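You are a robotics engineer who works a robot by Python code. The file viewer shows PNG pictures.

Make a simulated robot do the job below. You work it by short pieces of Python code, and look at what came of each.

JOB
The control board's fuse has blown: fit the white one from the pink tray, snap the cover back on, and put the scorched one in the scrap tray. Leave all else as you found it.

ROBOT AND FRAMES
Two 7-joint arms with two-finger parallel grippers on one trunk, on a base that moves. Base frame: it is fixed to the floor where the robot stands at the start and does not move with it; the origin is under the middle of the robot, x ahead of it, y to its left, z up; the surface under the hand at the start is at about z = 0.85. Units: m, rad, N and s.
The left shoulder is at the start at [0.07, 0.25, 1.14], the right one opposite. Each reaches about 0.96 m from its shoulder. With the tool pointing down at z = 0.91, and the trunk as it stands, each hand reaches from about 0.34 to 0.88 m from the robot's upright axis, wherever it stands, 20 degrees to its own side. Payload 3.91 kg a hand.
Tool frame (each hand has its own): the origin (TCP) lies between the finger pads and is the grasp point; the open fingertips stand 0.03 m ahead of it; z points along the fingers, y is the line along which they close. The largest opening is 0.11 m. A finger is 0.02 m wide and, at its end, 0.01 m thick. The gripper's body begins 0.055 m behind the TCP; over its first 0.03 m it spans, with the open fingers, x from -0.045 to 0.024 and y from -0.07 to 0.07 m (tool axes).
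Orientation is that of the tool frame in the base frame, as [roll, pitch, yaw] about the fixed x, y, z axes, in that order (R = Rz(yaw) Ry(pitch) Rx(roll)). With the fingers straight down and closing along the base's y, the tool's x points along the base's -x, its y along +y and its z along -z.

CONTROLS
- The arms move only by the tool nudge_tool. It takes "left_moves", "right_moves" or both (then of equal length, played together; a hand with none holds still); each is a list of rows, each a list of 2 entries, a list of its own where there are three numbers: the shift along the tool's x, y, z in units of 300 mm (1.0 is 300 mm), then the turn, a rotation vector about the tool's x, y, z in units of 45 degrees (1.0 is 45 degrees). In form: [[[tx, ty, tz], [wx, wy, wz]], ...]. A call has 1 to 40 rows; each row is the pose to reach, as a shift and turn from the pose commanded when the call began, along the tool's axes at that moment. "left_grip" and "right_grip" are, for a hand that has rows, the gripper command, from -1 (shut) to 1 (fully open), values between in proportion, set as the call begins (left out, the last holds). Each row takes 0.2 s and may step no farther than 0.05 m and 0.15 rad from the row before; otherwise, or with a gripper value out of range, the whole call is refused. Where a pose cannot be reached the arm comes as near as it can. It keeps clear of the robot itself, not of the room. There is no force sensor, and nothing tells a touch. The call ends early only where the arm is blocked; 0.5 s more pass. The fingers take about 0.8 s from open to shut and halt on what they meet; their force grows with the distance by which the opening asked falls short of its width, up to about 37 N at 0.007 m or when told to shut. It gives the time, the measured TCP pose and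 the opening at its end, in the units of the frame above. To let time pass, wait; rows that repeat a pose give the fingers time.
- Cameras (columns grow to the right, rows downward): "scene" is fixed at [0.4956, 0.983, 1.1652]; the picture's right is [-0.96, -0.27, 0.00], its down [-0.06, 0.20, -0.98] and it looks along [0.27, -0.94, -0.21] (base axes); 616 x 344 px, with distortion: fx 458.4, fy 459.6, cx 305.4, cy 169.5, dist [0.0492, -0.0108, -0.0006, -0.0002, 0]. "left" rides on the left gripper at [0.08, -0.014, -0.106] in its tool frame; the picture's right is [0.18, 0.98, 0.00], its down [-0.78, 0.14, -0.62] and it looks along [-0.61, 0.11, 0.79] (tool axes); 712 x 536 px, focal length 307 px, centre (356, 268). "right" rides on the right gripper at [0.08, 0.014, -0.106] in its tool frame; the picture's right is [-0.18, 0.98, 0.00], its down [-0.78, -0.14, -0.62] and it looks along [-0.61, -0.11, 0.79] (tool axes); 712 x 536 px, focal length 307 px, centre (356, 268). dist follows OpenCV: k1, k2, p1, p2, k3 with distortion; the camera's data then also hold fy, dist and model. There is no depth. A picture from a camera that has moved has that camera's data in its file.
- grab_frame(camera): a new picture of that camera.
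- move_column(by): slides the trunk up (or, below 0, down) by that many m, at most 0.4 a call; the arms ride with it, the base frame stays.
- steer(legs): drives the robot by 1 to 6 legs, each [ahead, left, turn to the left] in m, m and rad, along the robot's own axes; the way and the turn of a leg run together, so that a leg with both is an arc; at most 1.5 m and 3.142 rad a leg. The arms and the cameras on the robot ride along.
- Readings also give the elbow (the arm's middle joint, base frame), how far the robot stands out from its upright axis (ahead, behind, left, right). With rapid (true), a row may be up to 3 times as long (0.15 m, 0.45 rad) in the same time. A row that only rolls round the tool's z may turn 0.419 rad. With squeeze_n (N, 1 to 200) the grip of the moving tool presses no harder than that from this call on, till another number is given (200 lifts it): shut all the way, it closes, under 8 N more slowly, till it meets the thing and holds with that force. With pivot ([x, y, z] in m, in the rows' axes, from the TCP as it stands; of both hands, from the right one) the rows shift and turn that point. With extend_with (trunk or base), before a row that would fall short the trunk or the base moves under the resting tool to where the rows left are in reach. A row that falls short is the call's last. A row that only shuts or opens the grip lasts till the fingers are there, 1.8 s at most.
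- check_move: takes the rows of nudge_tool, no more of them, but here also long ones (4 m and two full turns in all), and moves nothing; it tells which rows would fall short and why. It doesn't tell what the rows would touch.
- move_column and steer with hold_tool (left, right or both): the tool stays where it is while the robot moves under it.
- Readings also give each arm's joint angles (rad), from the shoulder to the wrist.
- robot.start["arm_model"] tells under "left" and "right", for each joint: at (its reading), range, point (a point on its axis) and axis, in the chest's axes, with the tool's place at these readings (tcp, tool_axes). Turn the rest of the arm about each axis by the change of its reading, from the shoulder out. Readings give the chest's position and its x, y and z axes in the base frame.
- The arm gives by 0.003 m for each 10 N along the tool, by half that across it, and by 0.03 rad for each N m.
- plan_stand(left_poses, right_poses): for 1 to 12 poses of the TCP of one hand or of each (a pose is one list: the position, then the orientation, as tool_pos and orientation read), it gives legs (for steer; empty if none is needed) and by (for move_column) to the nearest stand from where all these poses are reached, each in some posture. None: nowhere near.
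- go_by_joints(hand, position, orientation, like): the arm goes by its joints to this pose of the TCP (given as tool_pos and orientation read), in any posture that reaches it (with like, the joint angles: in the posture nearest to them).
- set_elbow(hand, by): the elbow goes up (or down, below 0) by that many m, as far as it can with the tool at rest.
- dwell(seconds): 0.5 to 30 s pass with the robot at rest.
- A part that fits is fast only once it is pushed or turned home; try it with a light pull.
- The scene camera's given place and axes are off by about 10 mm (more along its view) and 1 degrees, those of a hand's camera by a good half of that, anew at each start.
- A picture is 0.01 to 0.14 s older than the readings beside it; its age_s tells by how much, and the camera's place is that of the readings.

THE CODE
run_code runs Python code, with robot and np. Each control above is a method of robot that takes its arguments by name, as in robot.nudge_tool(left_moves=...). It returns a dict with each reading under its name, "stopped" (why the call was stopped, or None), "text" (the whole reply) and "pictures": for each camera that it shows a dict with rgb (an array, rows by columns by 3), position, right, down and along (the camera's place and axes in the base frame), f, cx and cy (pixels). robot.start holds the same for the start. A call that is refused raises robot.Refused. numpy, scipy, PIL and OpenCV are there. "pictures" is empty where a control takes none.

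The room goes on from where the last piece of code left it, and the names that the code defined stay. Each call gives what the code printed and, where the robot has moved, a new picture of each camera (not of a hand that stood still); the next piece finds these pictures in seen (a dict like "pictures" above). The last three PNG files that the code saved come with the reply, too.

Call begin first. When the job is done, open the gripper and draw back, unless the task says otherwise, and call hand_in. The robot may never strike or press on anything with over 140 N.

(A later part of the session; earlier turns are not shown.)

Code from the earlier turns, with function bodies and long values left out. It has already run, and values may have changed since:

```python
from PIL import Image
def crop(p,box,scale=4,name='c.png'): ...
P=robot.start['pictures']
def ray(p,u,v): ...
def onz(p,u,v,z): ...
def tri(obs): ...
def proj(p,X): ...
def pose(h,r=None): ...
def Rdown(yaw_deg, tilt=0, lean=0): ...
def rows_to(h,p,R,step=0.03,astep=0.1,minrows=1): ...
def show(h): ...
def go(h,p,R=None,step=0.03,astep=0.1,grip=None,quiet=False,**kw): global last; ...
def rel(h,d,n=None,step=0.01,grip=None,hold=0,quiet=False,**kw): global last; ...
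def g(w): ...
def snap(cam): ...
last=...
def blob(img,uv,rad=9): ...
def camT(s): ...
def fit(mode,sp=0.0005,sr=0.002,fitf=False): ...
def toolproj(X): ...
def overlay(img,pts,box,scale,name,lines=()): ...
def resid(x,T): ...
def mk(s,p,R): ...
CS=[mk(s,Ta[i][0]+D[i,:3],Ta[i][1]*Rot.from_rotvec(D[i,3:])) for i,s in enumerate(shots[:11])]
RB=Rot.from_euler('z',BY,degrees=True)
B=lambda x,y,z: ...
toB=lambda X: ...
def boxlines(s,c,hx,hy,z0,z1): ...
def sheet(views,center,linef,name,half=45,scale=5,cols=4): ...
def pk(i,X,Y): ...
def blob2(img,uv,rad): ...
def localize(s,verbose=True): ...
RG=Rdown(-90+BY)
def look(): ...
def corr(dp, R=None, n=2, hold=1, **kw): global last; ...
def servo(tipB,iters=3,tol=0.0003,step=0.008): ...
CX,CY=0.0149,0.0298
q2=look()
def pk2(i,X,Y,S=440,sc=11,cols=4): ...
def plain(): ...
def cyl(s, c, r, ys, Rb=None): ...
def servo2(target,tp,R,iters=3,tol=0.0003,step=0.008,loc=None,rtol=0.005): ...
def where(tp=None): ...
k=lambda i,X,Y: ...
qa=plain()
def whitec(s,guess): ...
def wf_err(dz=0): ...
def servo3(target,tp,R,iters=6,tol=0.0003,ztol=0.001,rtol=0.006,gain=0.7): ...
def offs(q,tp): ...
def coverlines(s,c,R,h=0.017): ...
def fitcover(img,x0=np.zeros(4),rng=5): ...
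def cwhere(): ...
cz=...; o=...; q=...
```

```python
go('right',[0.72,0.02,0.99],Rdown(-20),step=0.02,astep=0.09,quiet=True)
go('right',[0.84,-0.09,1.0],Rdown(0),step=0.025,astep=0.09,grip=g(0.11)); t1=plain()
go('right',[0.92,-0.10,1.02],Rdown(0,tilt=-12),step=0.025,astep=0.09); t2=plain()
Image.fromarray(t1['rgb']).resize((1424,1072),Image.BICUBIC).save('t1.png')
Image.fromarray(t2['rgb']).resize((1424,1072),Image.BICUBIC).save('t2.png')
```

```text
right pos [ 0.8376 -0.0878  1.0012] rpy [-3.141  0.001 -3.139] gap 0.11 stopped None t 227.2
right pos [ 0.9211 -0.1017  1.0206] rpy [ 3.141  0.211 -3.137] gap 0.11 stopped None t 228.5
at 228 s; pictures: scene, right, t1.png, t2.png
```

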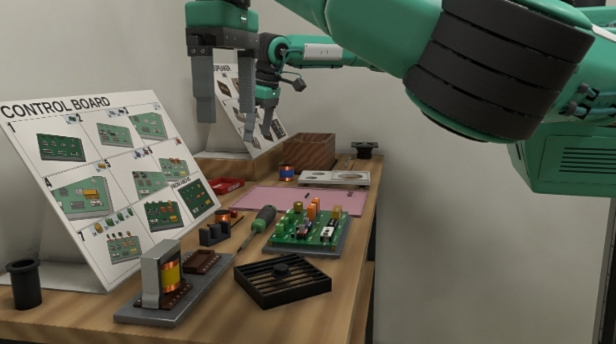

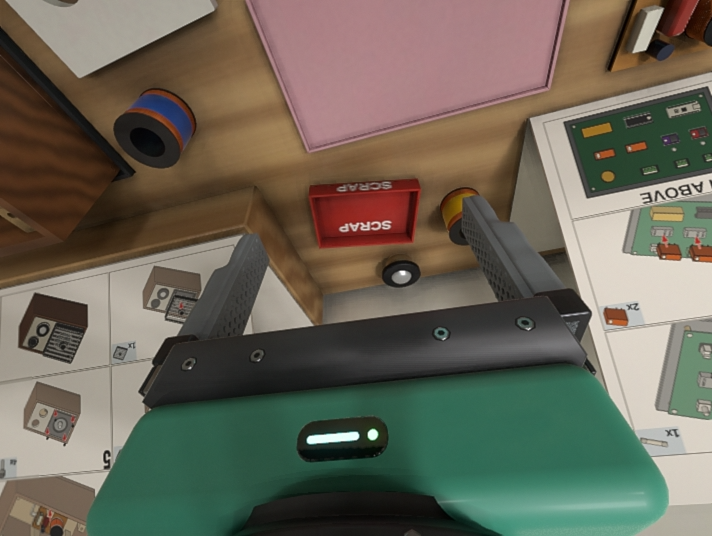

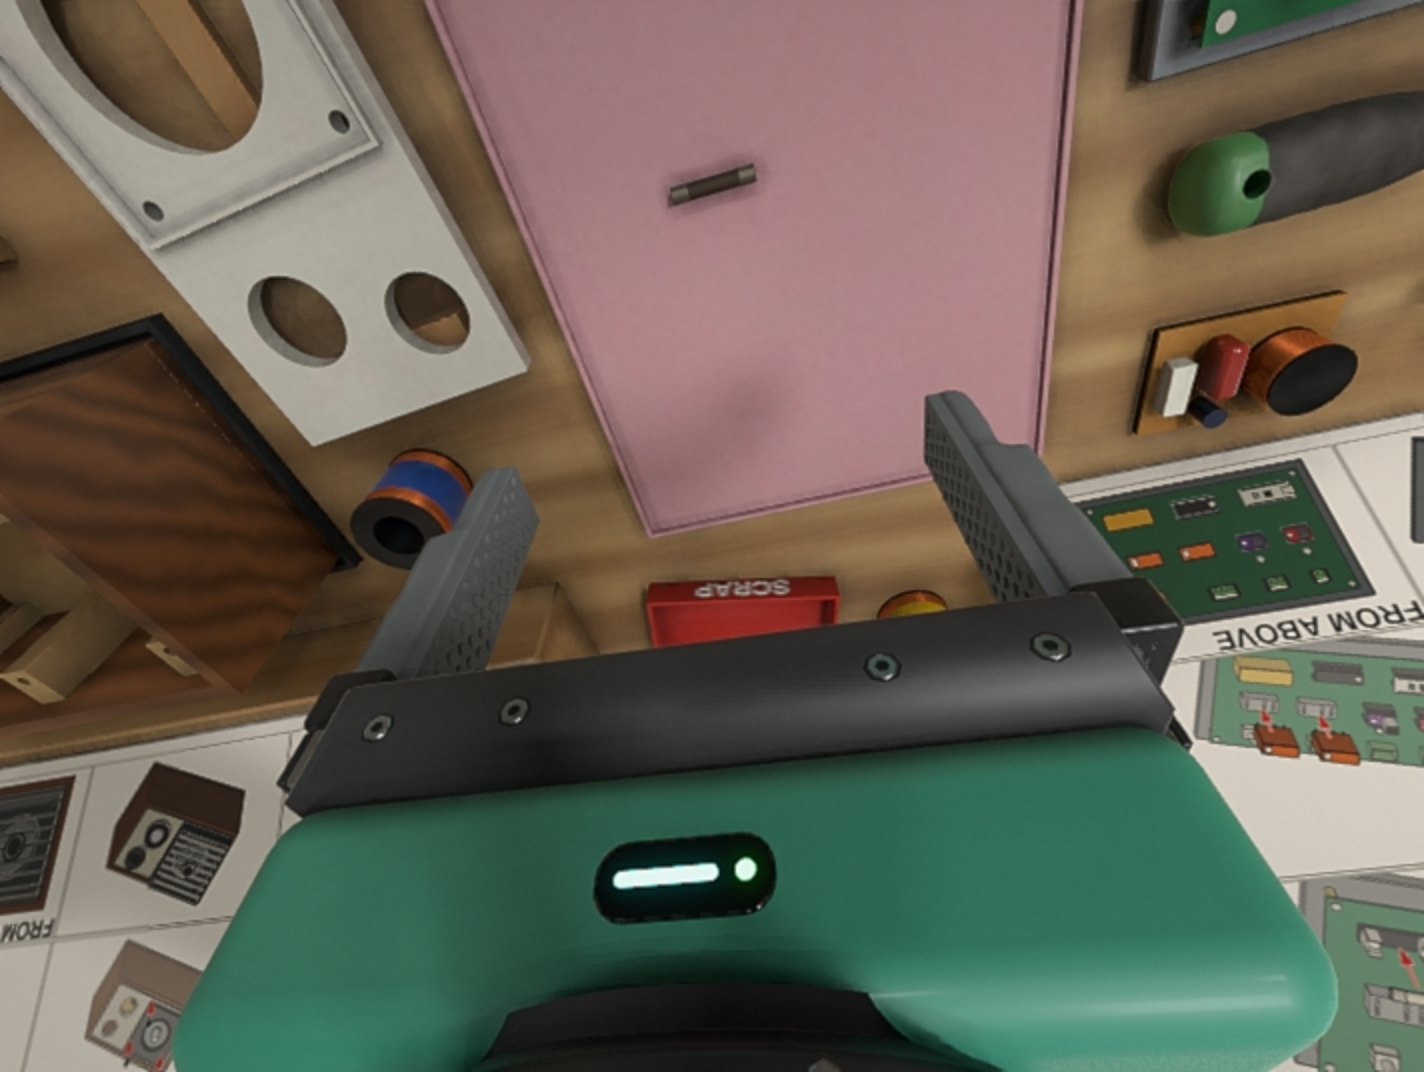

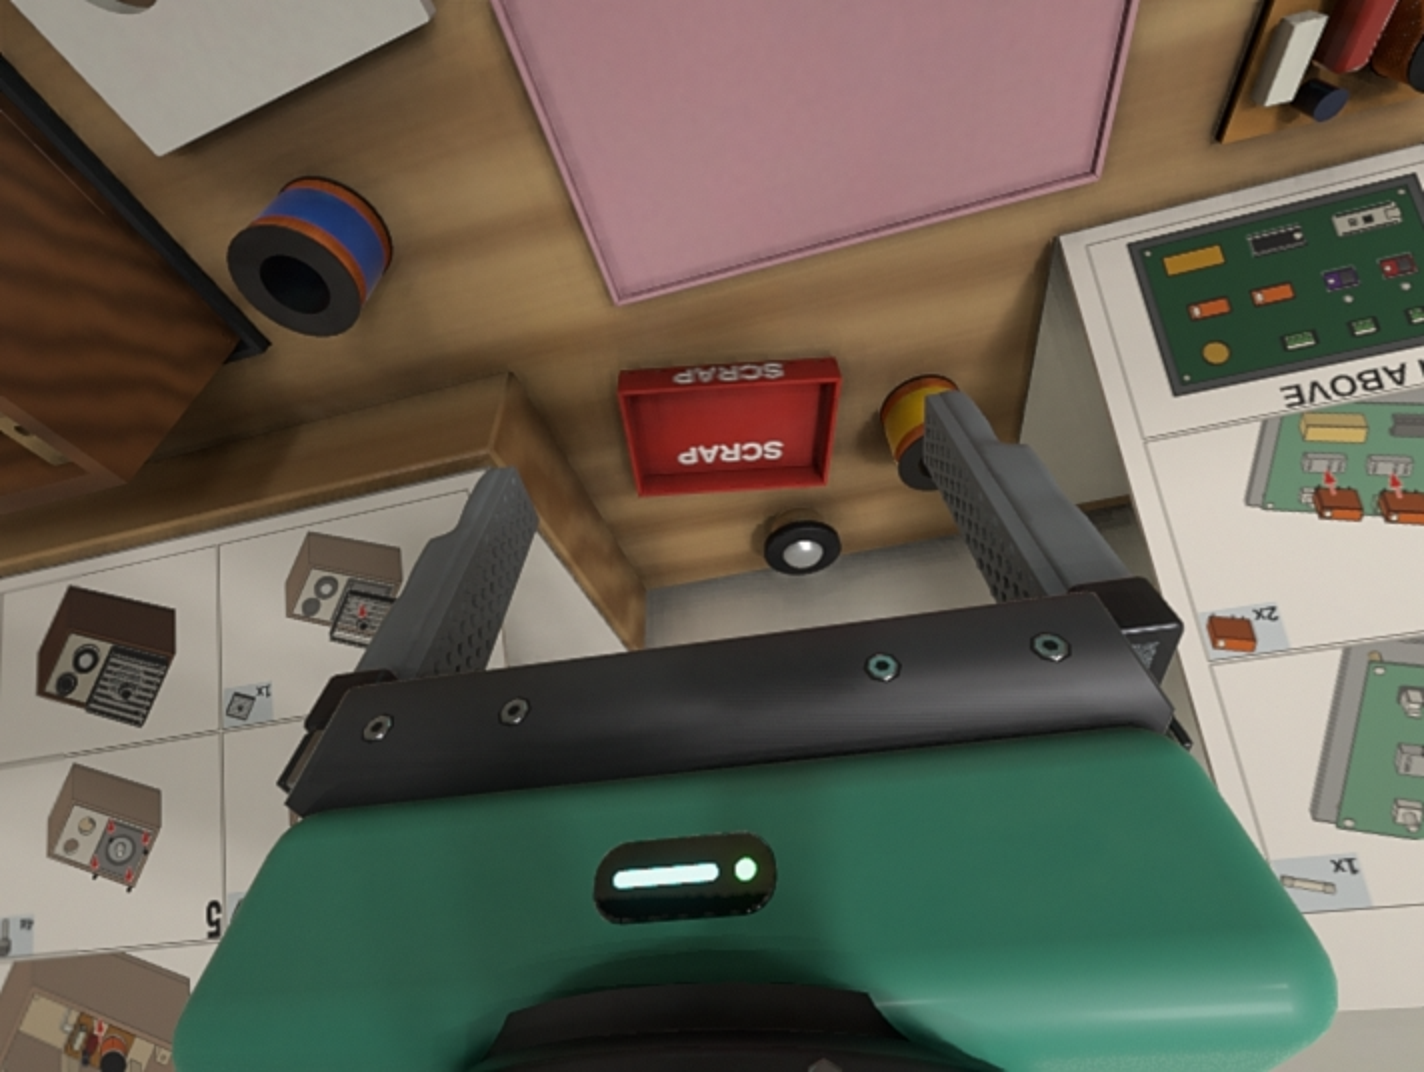

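```python
h=lambda s,u,v:(s,u/2-.25,v/2-.25)
print('rim near -y',tri([h(t2,618,391),h(t1,647,602),h(qa,1312,660)]))
print('rim near +y',tri([h(t2,842,377),h(t1,840,594),h(qa,1352,341)]))
zr=tri([h(t2,618,391),h(t1,647,602),h(qa,1312,660)])[0][2]
print('rim far',onz(t2,639/2,496/2,zr),onz(t2,829/2,484/2,zr))
print('floor text',onz(t2,731/2,452/2,0.854))
print('yellow coil',onz(t2,920/2,410/2,0.852),onz(t2,925/2,462/2,0.895))
print('block corner',onz(t2,511/2,372/2,0.851),'top',onz(t2,492/2,447/2,0.905))
print('poster LS corner',onz(t2,480/2,470/2,0.91))
print('poster CB corner',onz(t2,1058/2,238/2,0.853))
OF=onz(t1,712/2,185/2,0.8565);a=onz(t1,755/2,172/2,0.8565);b=onz(t1,670/2,197/2,0.8565)
print('old fuse',OF,np.degrees(np.arctan2(-(a-b)[0],(a-b)[1])))
for name,R__ in [('yaw-90',Rdown(-90)),('yaw-90 lean-20',Rdown(-90,lean=-20)),('yaw-90 lean20',Rdown(-90,lean=20)),('yaw0',Rdown(0)),('yaw0 tilt-20',Rdown(0,tilt=-20)),('yaw0 tilt-35',Rdown(0,tilt=-35))]:
    T=np.array([1.03,-0.12,0.86])-R__.apply([0,0,0.03])
    print(name,R__.apply([0,0,1]),robot.check_move(right_moves=rows_to('right',T,R__,0.03,0.1))['text'])
```

```text
rim near -y (array([ 0.9928, -0.1585,  0.8609]), [0.0001, 0.0001, 0.0002])
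rim near +y (array([ 1.0106, -0.0466,  0.8577]), [0.0001, 0.0, 0.0001])
rim far [ 1.0697 -0.1689  0.8609] [ 1.0849 -0.056   0.8609]
floor text [ 1.0529 -0.1099  0.854 ]
yellow coil [ 1.0467 -0.0035  0.852 ] [ 1.0428 -0.0121  0.895 ]
block corner [ 0.9776 -0.2099  0.851 ] top [ 0.9789 -0.2099  0.905 ]
poster LS corner [ 0.9867 -0.2185  0.91  ]
poster CB corner [0.9613 0.048  0.853 ]
old fuse [ 0.7897 -0.0806  0.8565] 3.6434193915069777
yaw-90 [ 0.  0. -1.] every row is in reach
yaw-90 lean-20 [ 0.342   0.     -0.9397] every row is in reach
yaw-90 lean20 [-0.342  -0.     -0.9397] right hand would fall short: row 12, 13, 14, 15, 16, 17 (row 12: the arm is stretched; short by 0.006 m and 0.052 rad; no clear posture reaches the last pose from here; it does with the base 0.2 m ahead and 0.0 to the left; with extend_with the robot looks for a place from which the rows are in reach)
yaw0 [ 0.  0. -1.] every row is in reach
yaw0 tilt-20 [ 0.342   0.     -0.9397] every row is in reach
yaw0 tilt-35 [ 0.5736  0.     -0.8192] every row is in reach
at 228 s; pictures: scene
```

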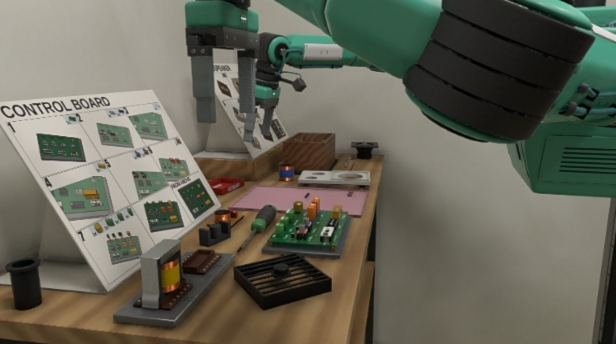

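```python
print('tray foot',onz(t2,620/2,371/2,0.851),onz(t2,835/2,358/2,0.851))
print('rim',tri([h(t2,618,391),h(q2,1297,648)]))
OF=np.array([0.7897,-0.0800,0.8565])
go('right',[0.82,-0.085,0.99],Rdown(0),step=0.025,astep=0.09,grip=g(0.026),quiet=True)
go('right',[OF[0],OF[1],0.95],RG,step=0.02,astep=0.09)
go('right',[OF[0],OF[1],0.897],RG,step=0.012)
s=plain(); print(s['tp'])
overlay(s['rgb'],[],(290,150,430,290),7,'m38.png',cyl(s,OF,0.0032,[-0.016,-0.0095,0.0095,0.016]))
```

```text
tray foot [ 0.9885 -0.1564  0.851 ] [ 1.0038 -0.0485  0.851 ]
rim (array([ 0.9885, -0.1574,  0.8655]), [0.0008, 0.0008])
right pos [ 0.7913 -0.0784  0.9527] rpy [-3.137  0.     1.639] gap 0.0259 stopped None t 233.7
right pos [ 0.7909 -0.0811  0.8941] rpy [3.14  0.    1.634] gap 0.0259 stopped None t 235.1
[ 0.7917 -0.0814  0.8935]
at 235 s; pictures: scene, right, m38.png
```

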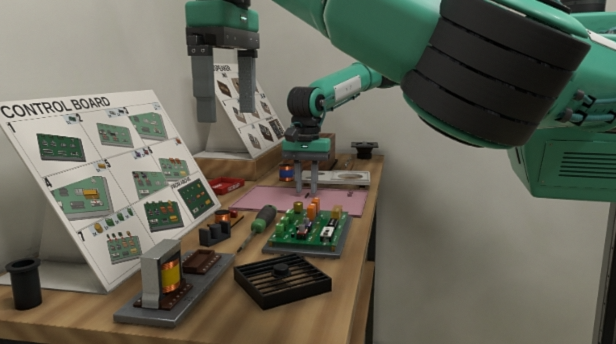

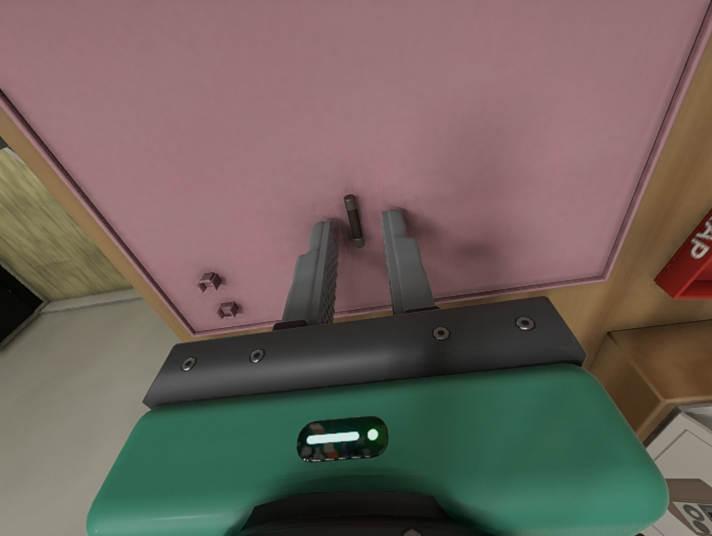

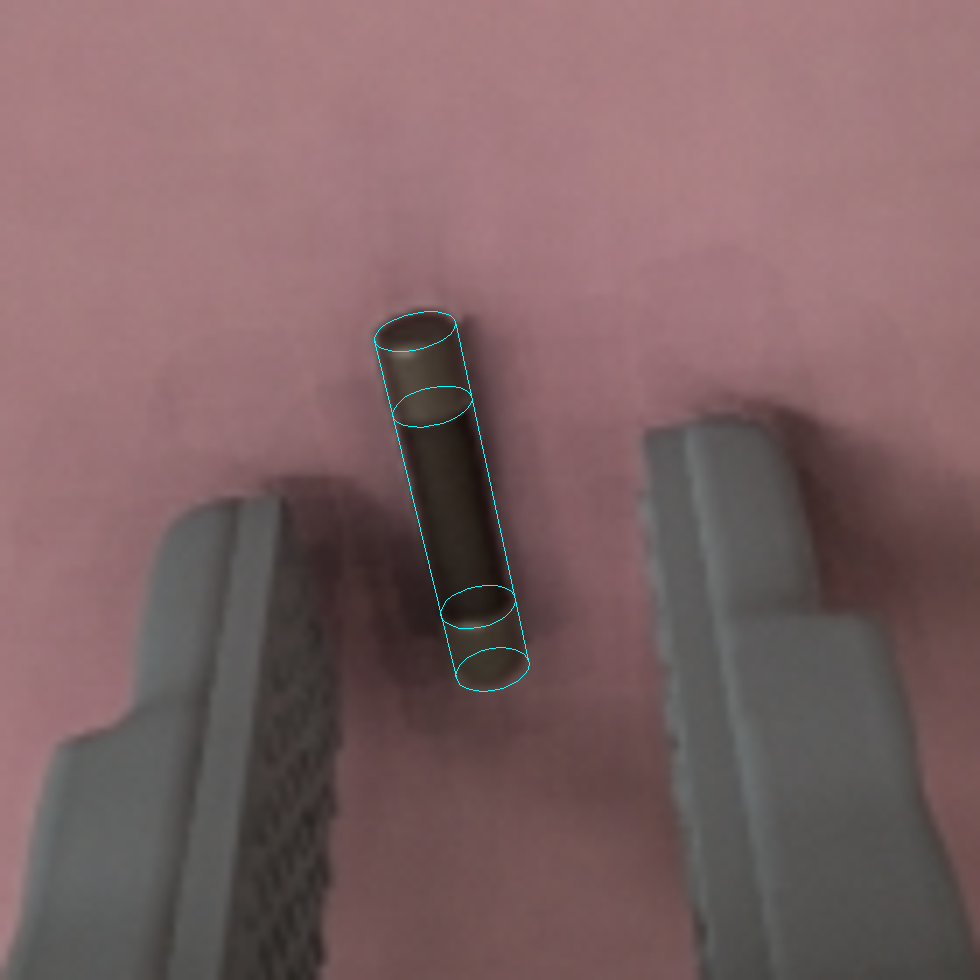

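```python
rel('right',[OF[0]-0.7914,OF[1]+0.0812,0.8845-0.8938],n=4,hold=1)
s=plain(); print(s['tp'])
z=(s['tp'][2]+pose('right')[0][2])/2
if z>0.8852: rel('right',[0,0,0.8843-z],n=1,hold=1)
rel('right',[0,0,0],grip=-1,hold=5,squeeze_n=15); a=plain()
rel('right',[0,0,0.012],n=4); b=plain()
W=Image.new('RGB',(1800,840))
for i,s_ in enumerate((s,a,b)): W.paste(overlay(s_['rgb'],[],(310,170,410,310),6,None),(600*i,0))
W.save('m39.png')
```

```text
right pos [ 0.7899 -0.0806  0.8859] rpy [ 3.14  -0.002  1.634] gap 0.0259 stopped None t 236.1
[ 0.7903 -0.0794  0.8859]
right pos [ 0.7883 -0.0802  0.8837] rpy [ 3.14  -0.002  1.634] gap 0.0259 stopped None t 236.6
right pos [ 0.7885 -0.0799  0.8841] rpy [3.136 0.002 1.632] gap 0.0048 stopped None t 239.4
right pos [ 0.7894 -0.0792  0.8966] rpy [3.136 0.002 1.632] gap 0.0048 stopped None t 240.5
at 241 s; pictures: scene, right, m39.png
```

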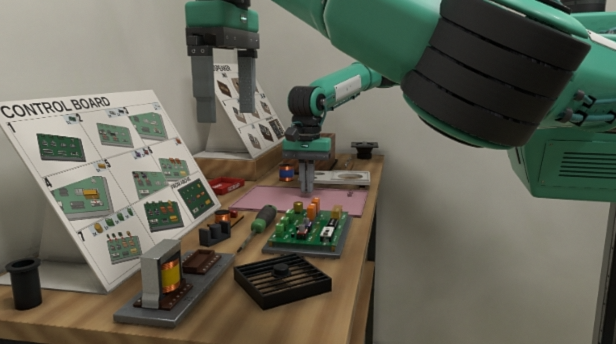

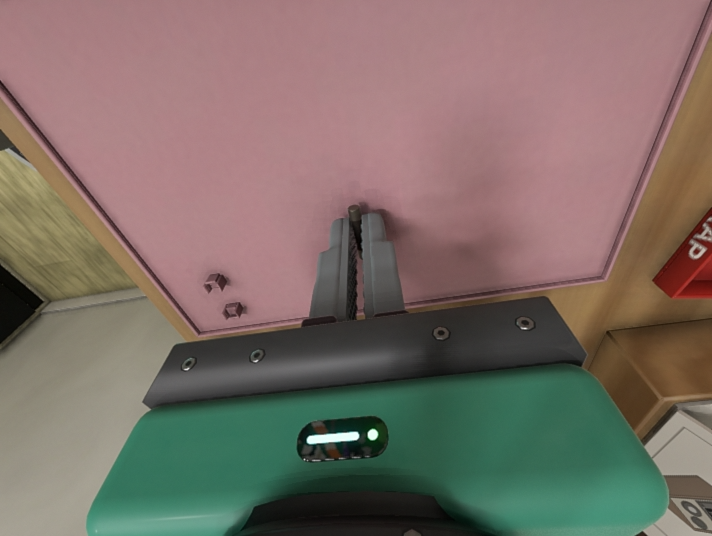

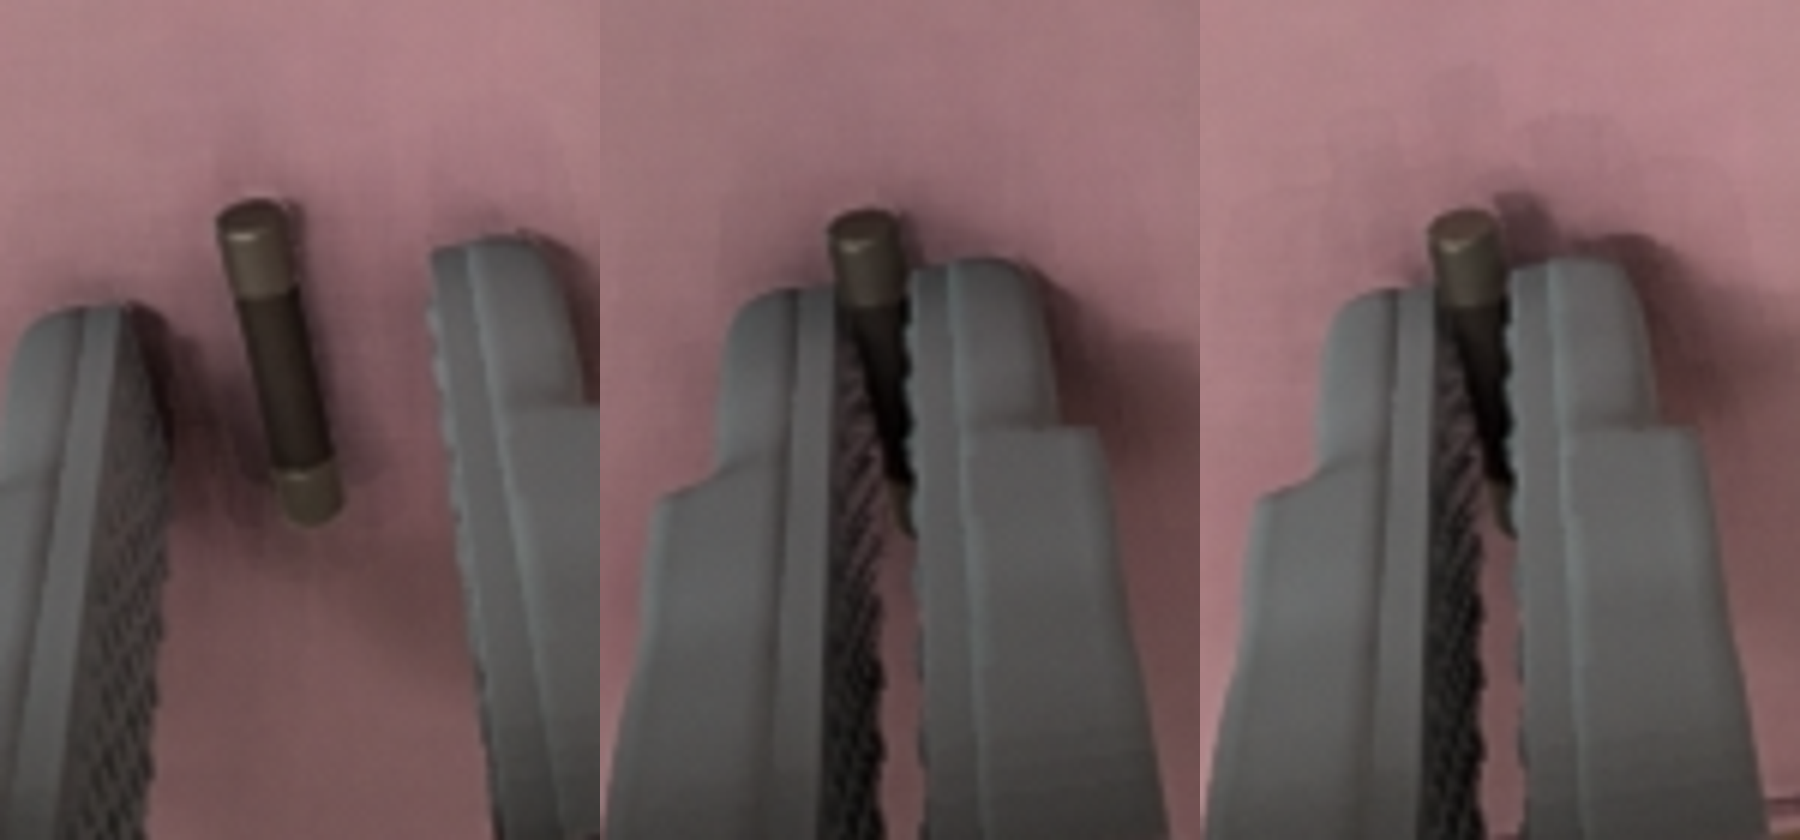

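```python
RS=Rdown(-94)
rel('right',[0,0,0.05],step=0.015,quiet=True)
go('right',[0.93,-0.108,0.945],RS,step=0.02); u1=plain()
print(robot.check_move(right_moves=rows_to('right',[1.03,-0.108,0.887],RS,0.02))['text'])
go('right',[1.03,-0.108,0.935],RS,step=0.015); u2=plain()
print(last['right_elbow'])
Image.fromarray(u2['rgb']).resize((1424,1072),Image.BICUBIC).save('t3.png')
Image.fromarray(u1['rgb']).resize((1424,1072),Image.BICUBIC).save('t4.png')
```

```text
right pos [ 0.9316 -0.1062  0.9442] rpy [-3.14   0.002  1.505] gap 0.0048 stopped None t 243.8
every row is in reach
right pos [ 1.0292 -0.1104  0.9361] rpy [-3.14   0.002  1.505] gap 0.0054 stopped None t 246.3
[0.6782, -0.2377, 1.1426]
at 246 s; pictures: scene, right, t3.png, t4.png
```

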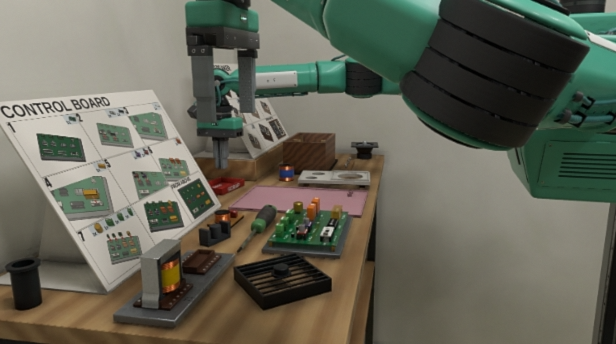

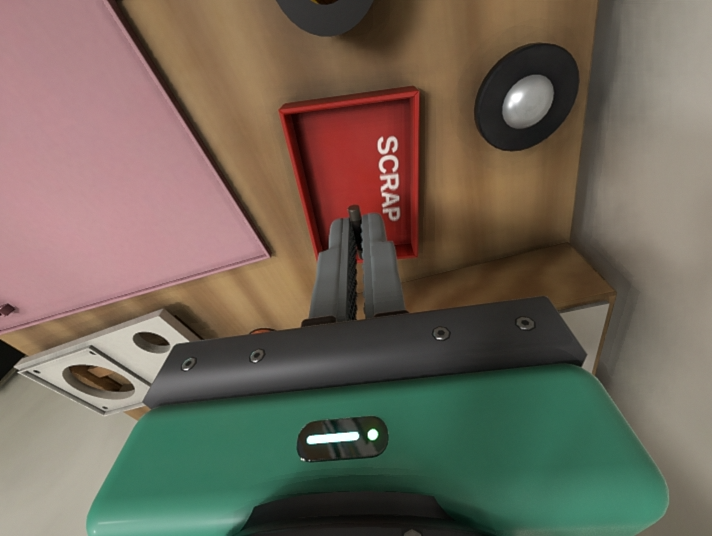

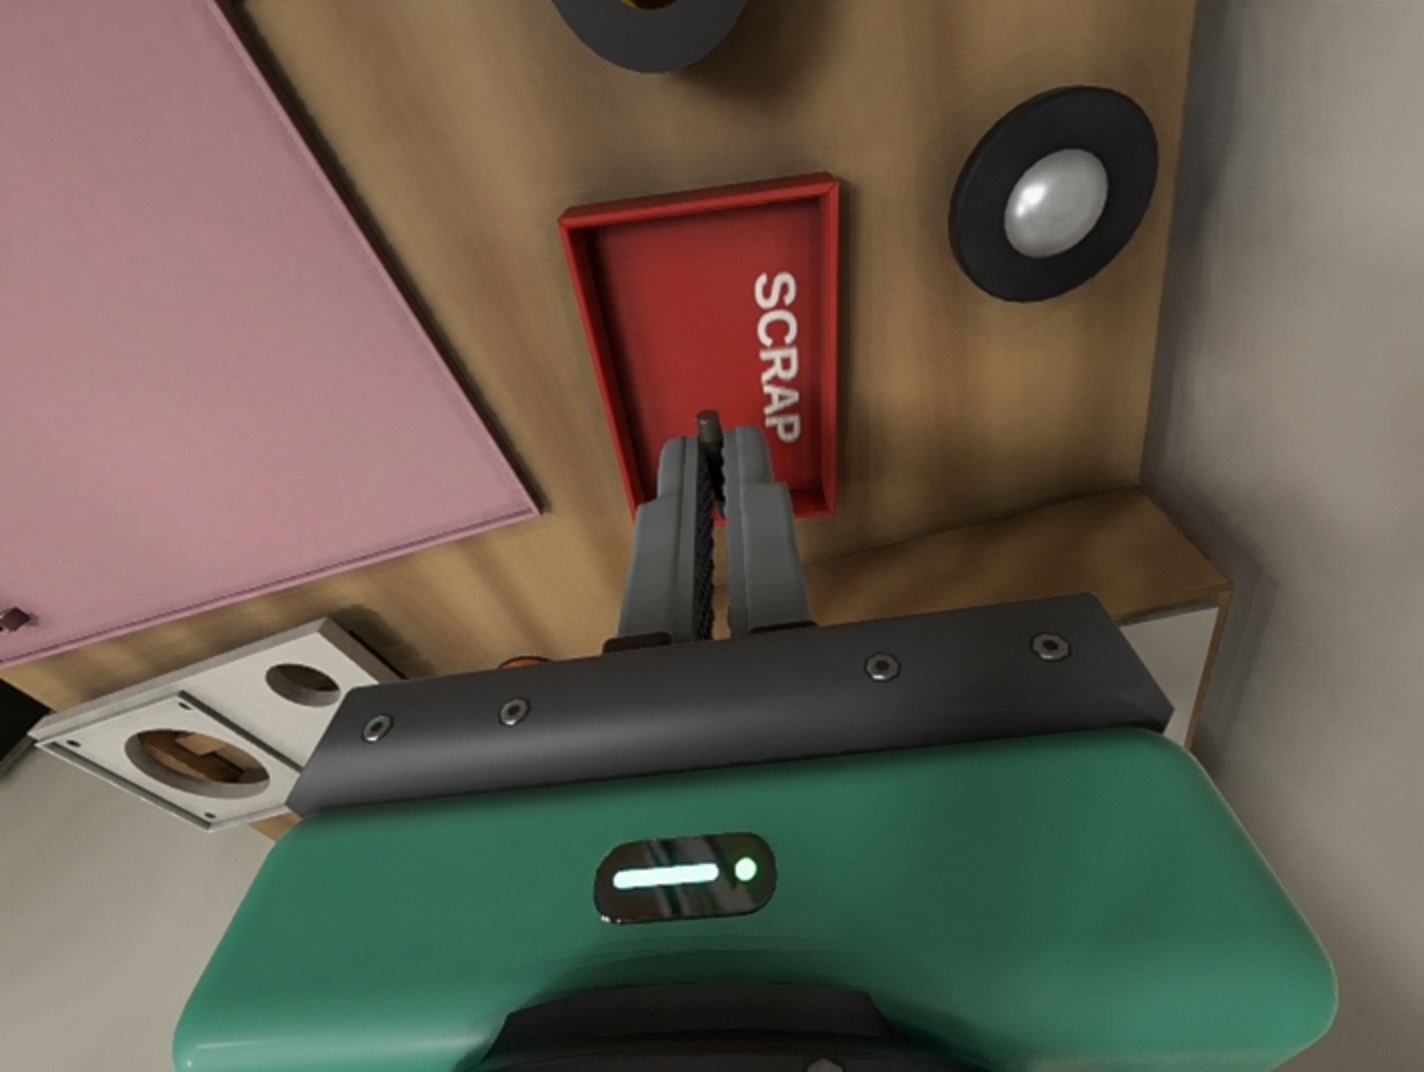

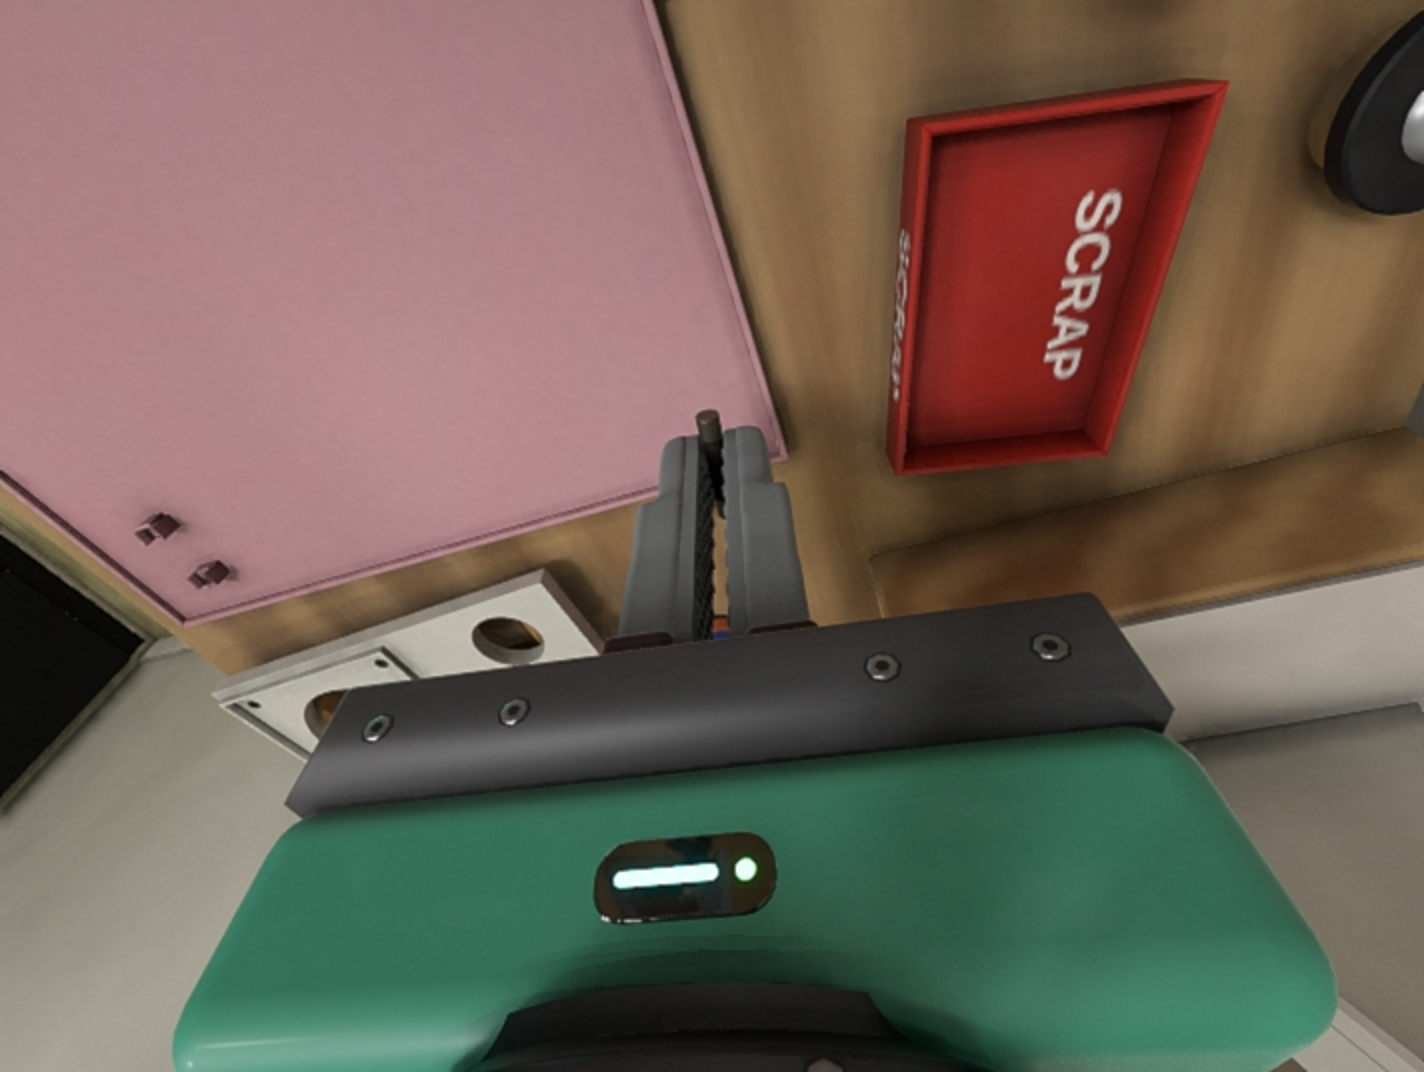

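```python
F,r=tri([h(u2,775,290),h(u1,1098,210),h(t2,771,450)]); print('floor S',F,r)
F2,r=tri([h(u2,815,197),h(u1,1173,108)]); print('floor corner',F2,r)
print('rim',tri([h(u2,558,219),h(u1,922,122)]),tri([h(u2,836,514),h(u1,1108,455)]))
fz=float(np.clip(F[2],0.852,0.856))
go('right',[1.031,-0.108,fz+0.03+0.012],RS,step=0.01)
s=plain(); z=(s['tp'][2]+pose('right')[0][2])/2
rel('right',[0,0,fz+0.03+0.002-z],n=4,hold=1)
a=plain()
rel('right',[0,0,0],grip=g(0.010),hold=4)
rel('right',[0,0,0],grip=g(0.02),hold=3); b=plain()
rel('right',[0,0,0.06],step=0.012)
W=Image.new('RGB',(1600,800))
for i,s_ in enumerate((a,b)): W.paste(overlay(s_['rgb'],[],(260,120,460,320),4,None),(800*i,0))
W.save('m40.png')
```

```text
floor S [ 1.0571 -0.0865  0.852 ] [0.0007, 0.0017, 0.001]
floor corner [ 1.073  -0.0635  0.8527] [0.0008, 0.0008]
rim (array([ 1.0025, -0.0478,  0.865 ]), [0.0013, 0.0013]) (array([ 1.063 , -0.167 ,  0.8673]), [0.0009, 0.0009])
right pos [ 1.032  -0.1058  0.8938] rpy [-3.14  -0.001  1.494] gap 0.0054 stopped None t 248.5
right pos [ 1.0327 -0.1061  0.8851] rpy [-3.14  -0.001  1.494] gap 0.0054 stopped None t 249.6
right pos [ 1.0324 -0.1062  0.8846] rpy [3.137 0.001 1.495] gap 0.0101 stopped None t 250.7
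right pos [ 1.0308 -0.107   0.8832] rpy [3.139 0.001 1.497] gap 0.0202 stopped None t 252.3
right pos [ 1.0329 -0.1081  0.9441] rpy [3.139 0.001 1.495] gap 0.0202 stopped None t 253.9
at 254 s; pictures: scene, right, m40.png
```

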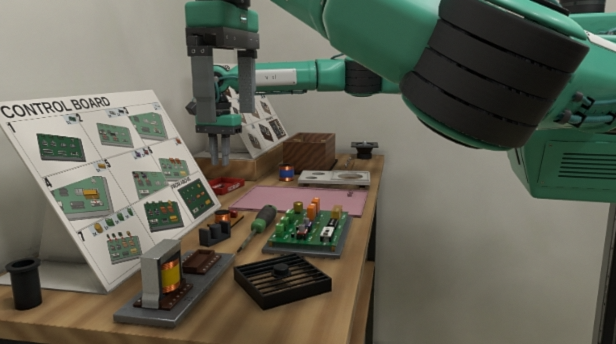

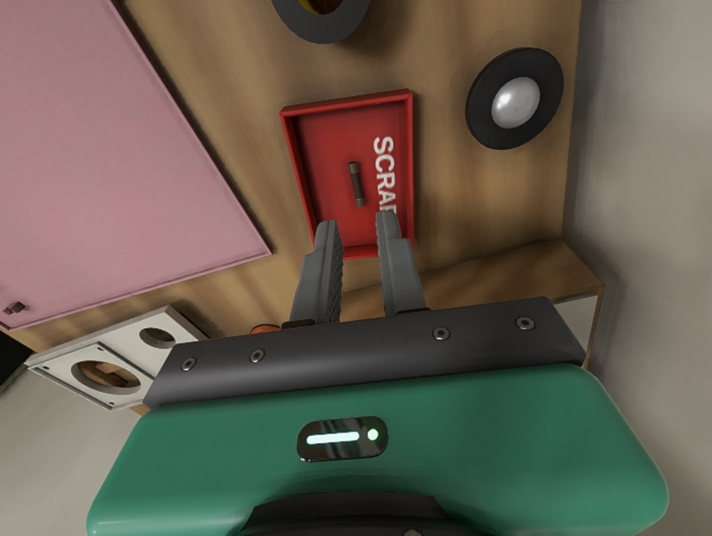

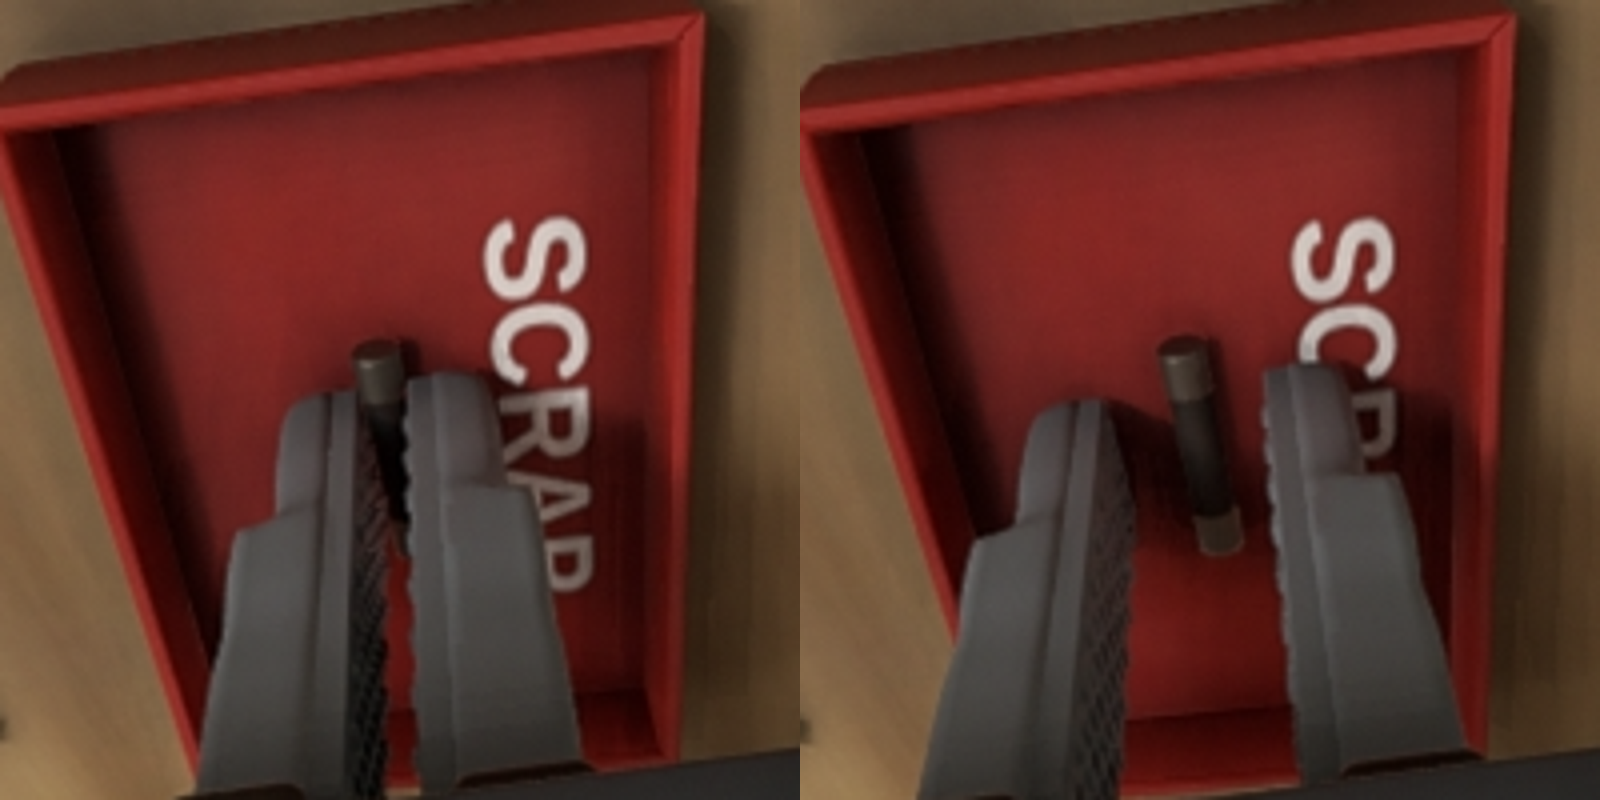

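```python
go('right',[0.88,-0.105,0.99],RS,step=0.025,quiet=True)
go('right',[0.70,0.08,1.0],RG,step=0.025,grip=1.0,quiet=True); qf=look()
go('right',[0.68,-0.07,1.10],Rdown(0),step=0.025,astep=0.09)
last=robot.dwell(seconds=2)
sc=snap('scene')
W=Image.new('RGB',(1760,880))
W.paste(overlay(P['scene']['rgb'],[],(0,124,440,344),2,None),(0,0)); W.paste(overlay(sc['rgb'],[],(0,124,440,344),2,None),(0,440))
u,v=np.round(proj(qf,B(CX,CY,0.88))).astype(int)
W.paste(overlay(qf['rgb'],[],(u-55,v-55,u+55,v+55),8,None,boxlines(qf,(CX,CY),0.0082,0.0213,0.872,0.889)),(880,0))
W.save('m41.png')
```

```text
marks 10 rms 0.06 corr [-0.0006 -0.0001  0.0006] tipB [0.0346 0.0017 0.9712] rot err [-0.0014  0.0034  0.0002]
right pos [ 0.6815 -0.0685  1.1008] rpy [ 3.138 -0.001 -3.135] gap 0.1099 stopped None t 263.0
at 265 s; pictures: scene, right, m41.png
```

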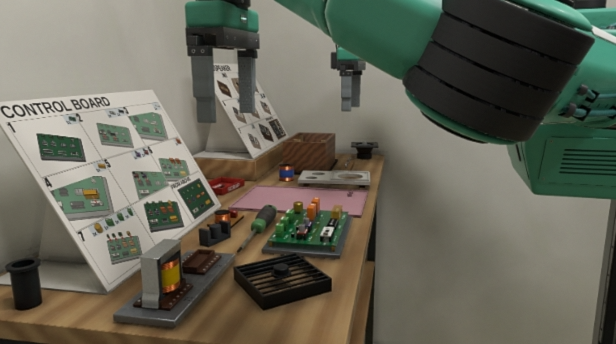

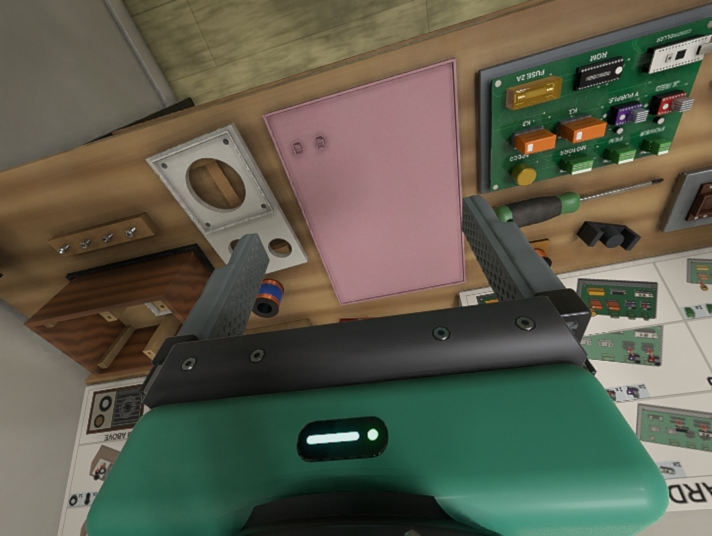

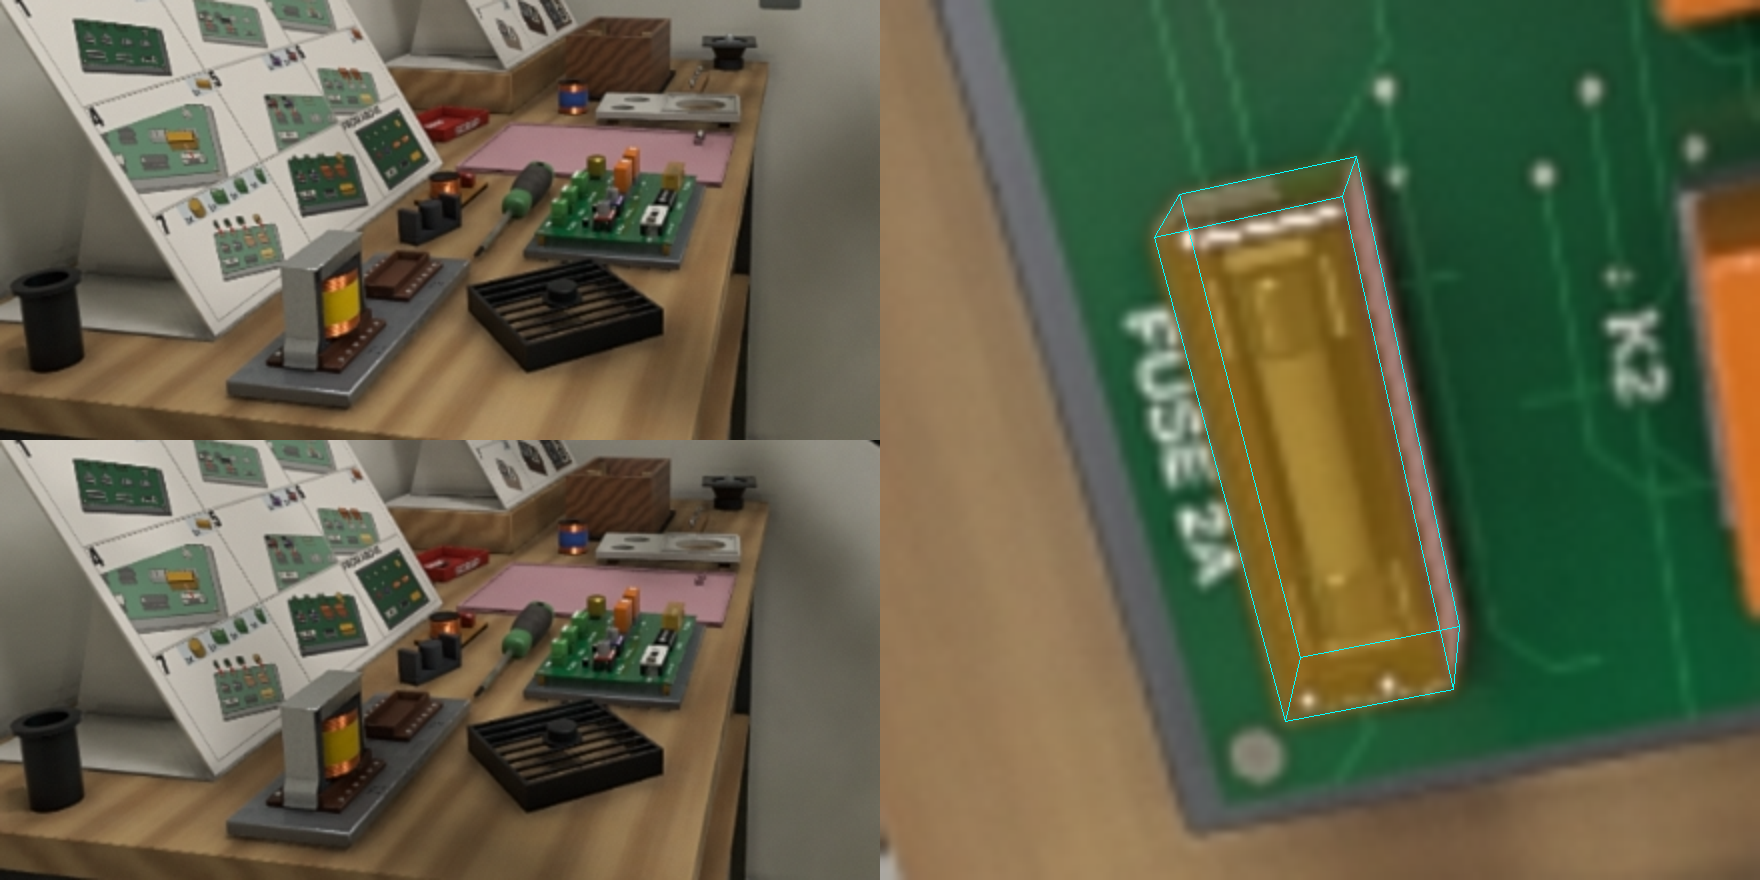

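Request:
hand_in()

```text
Handed in.
```

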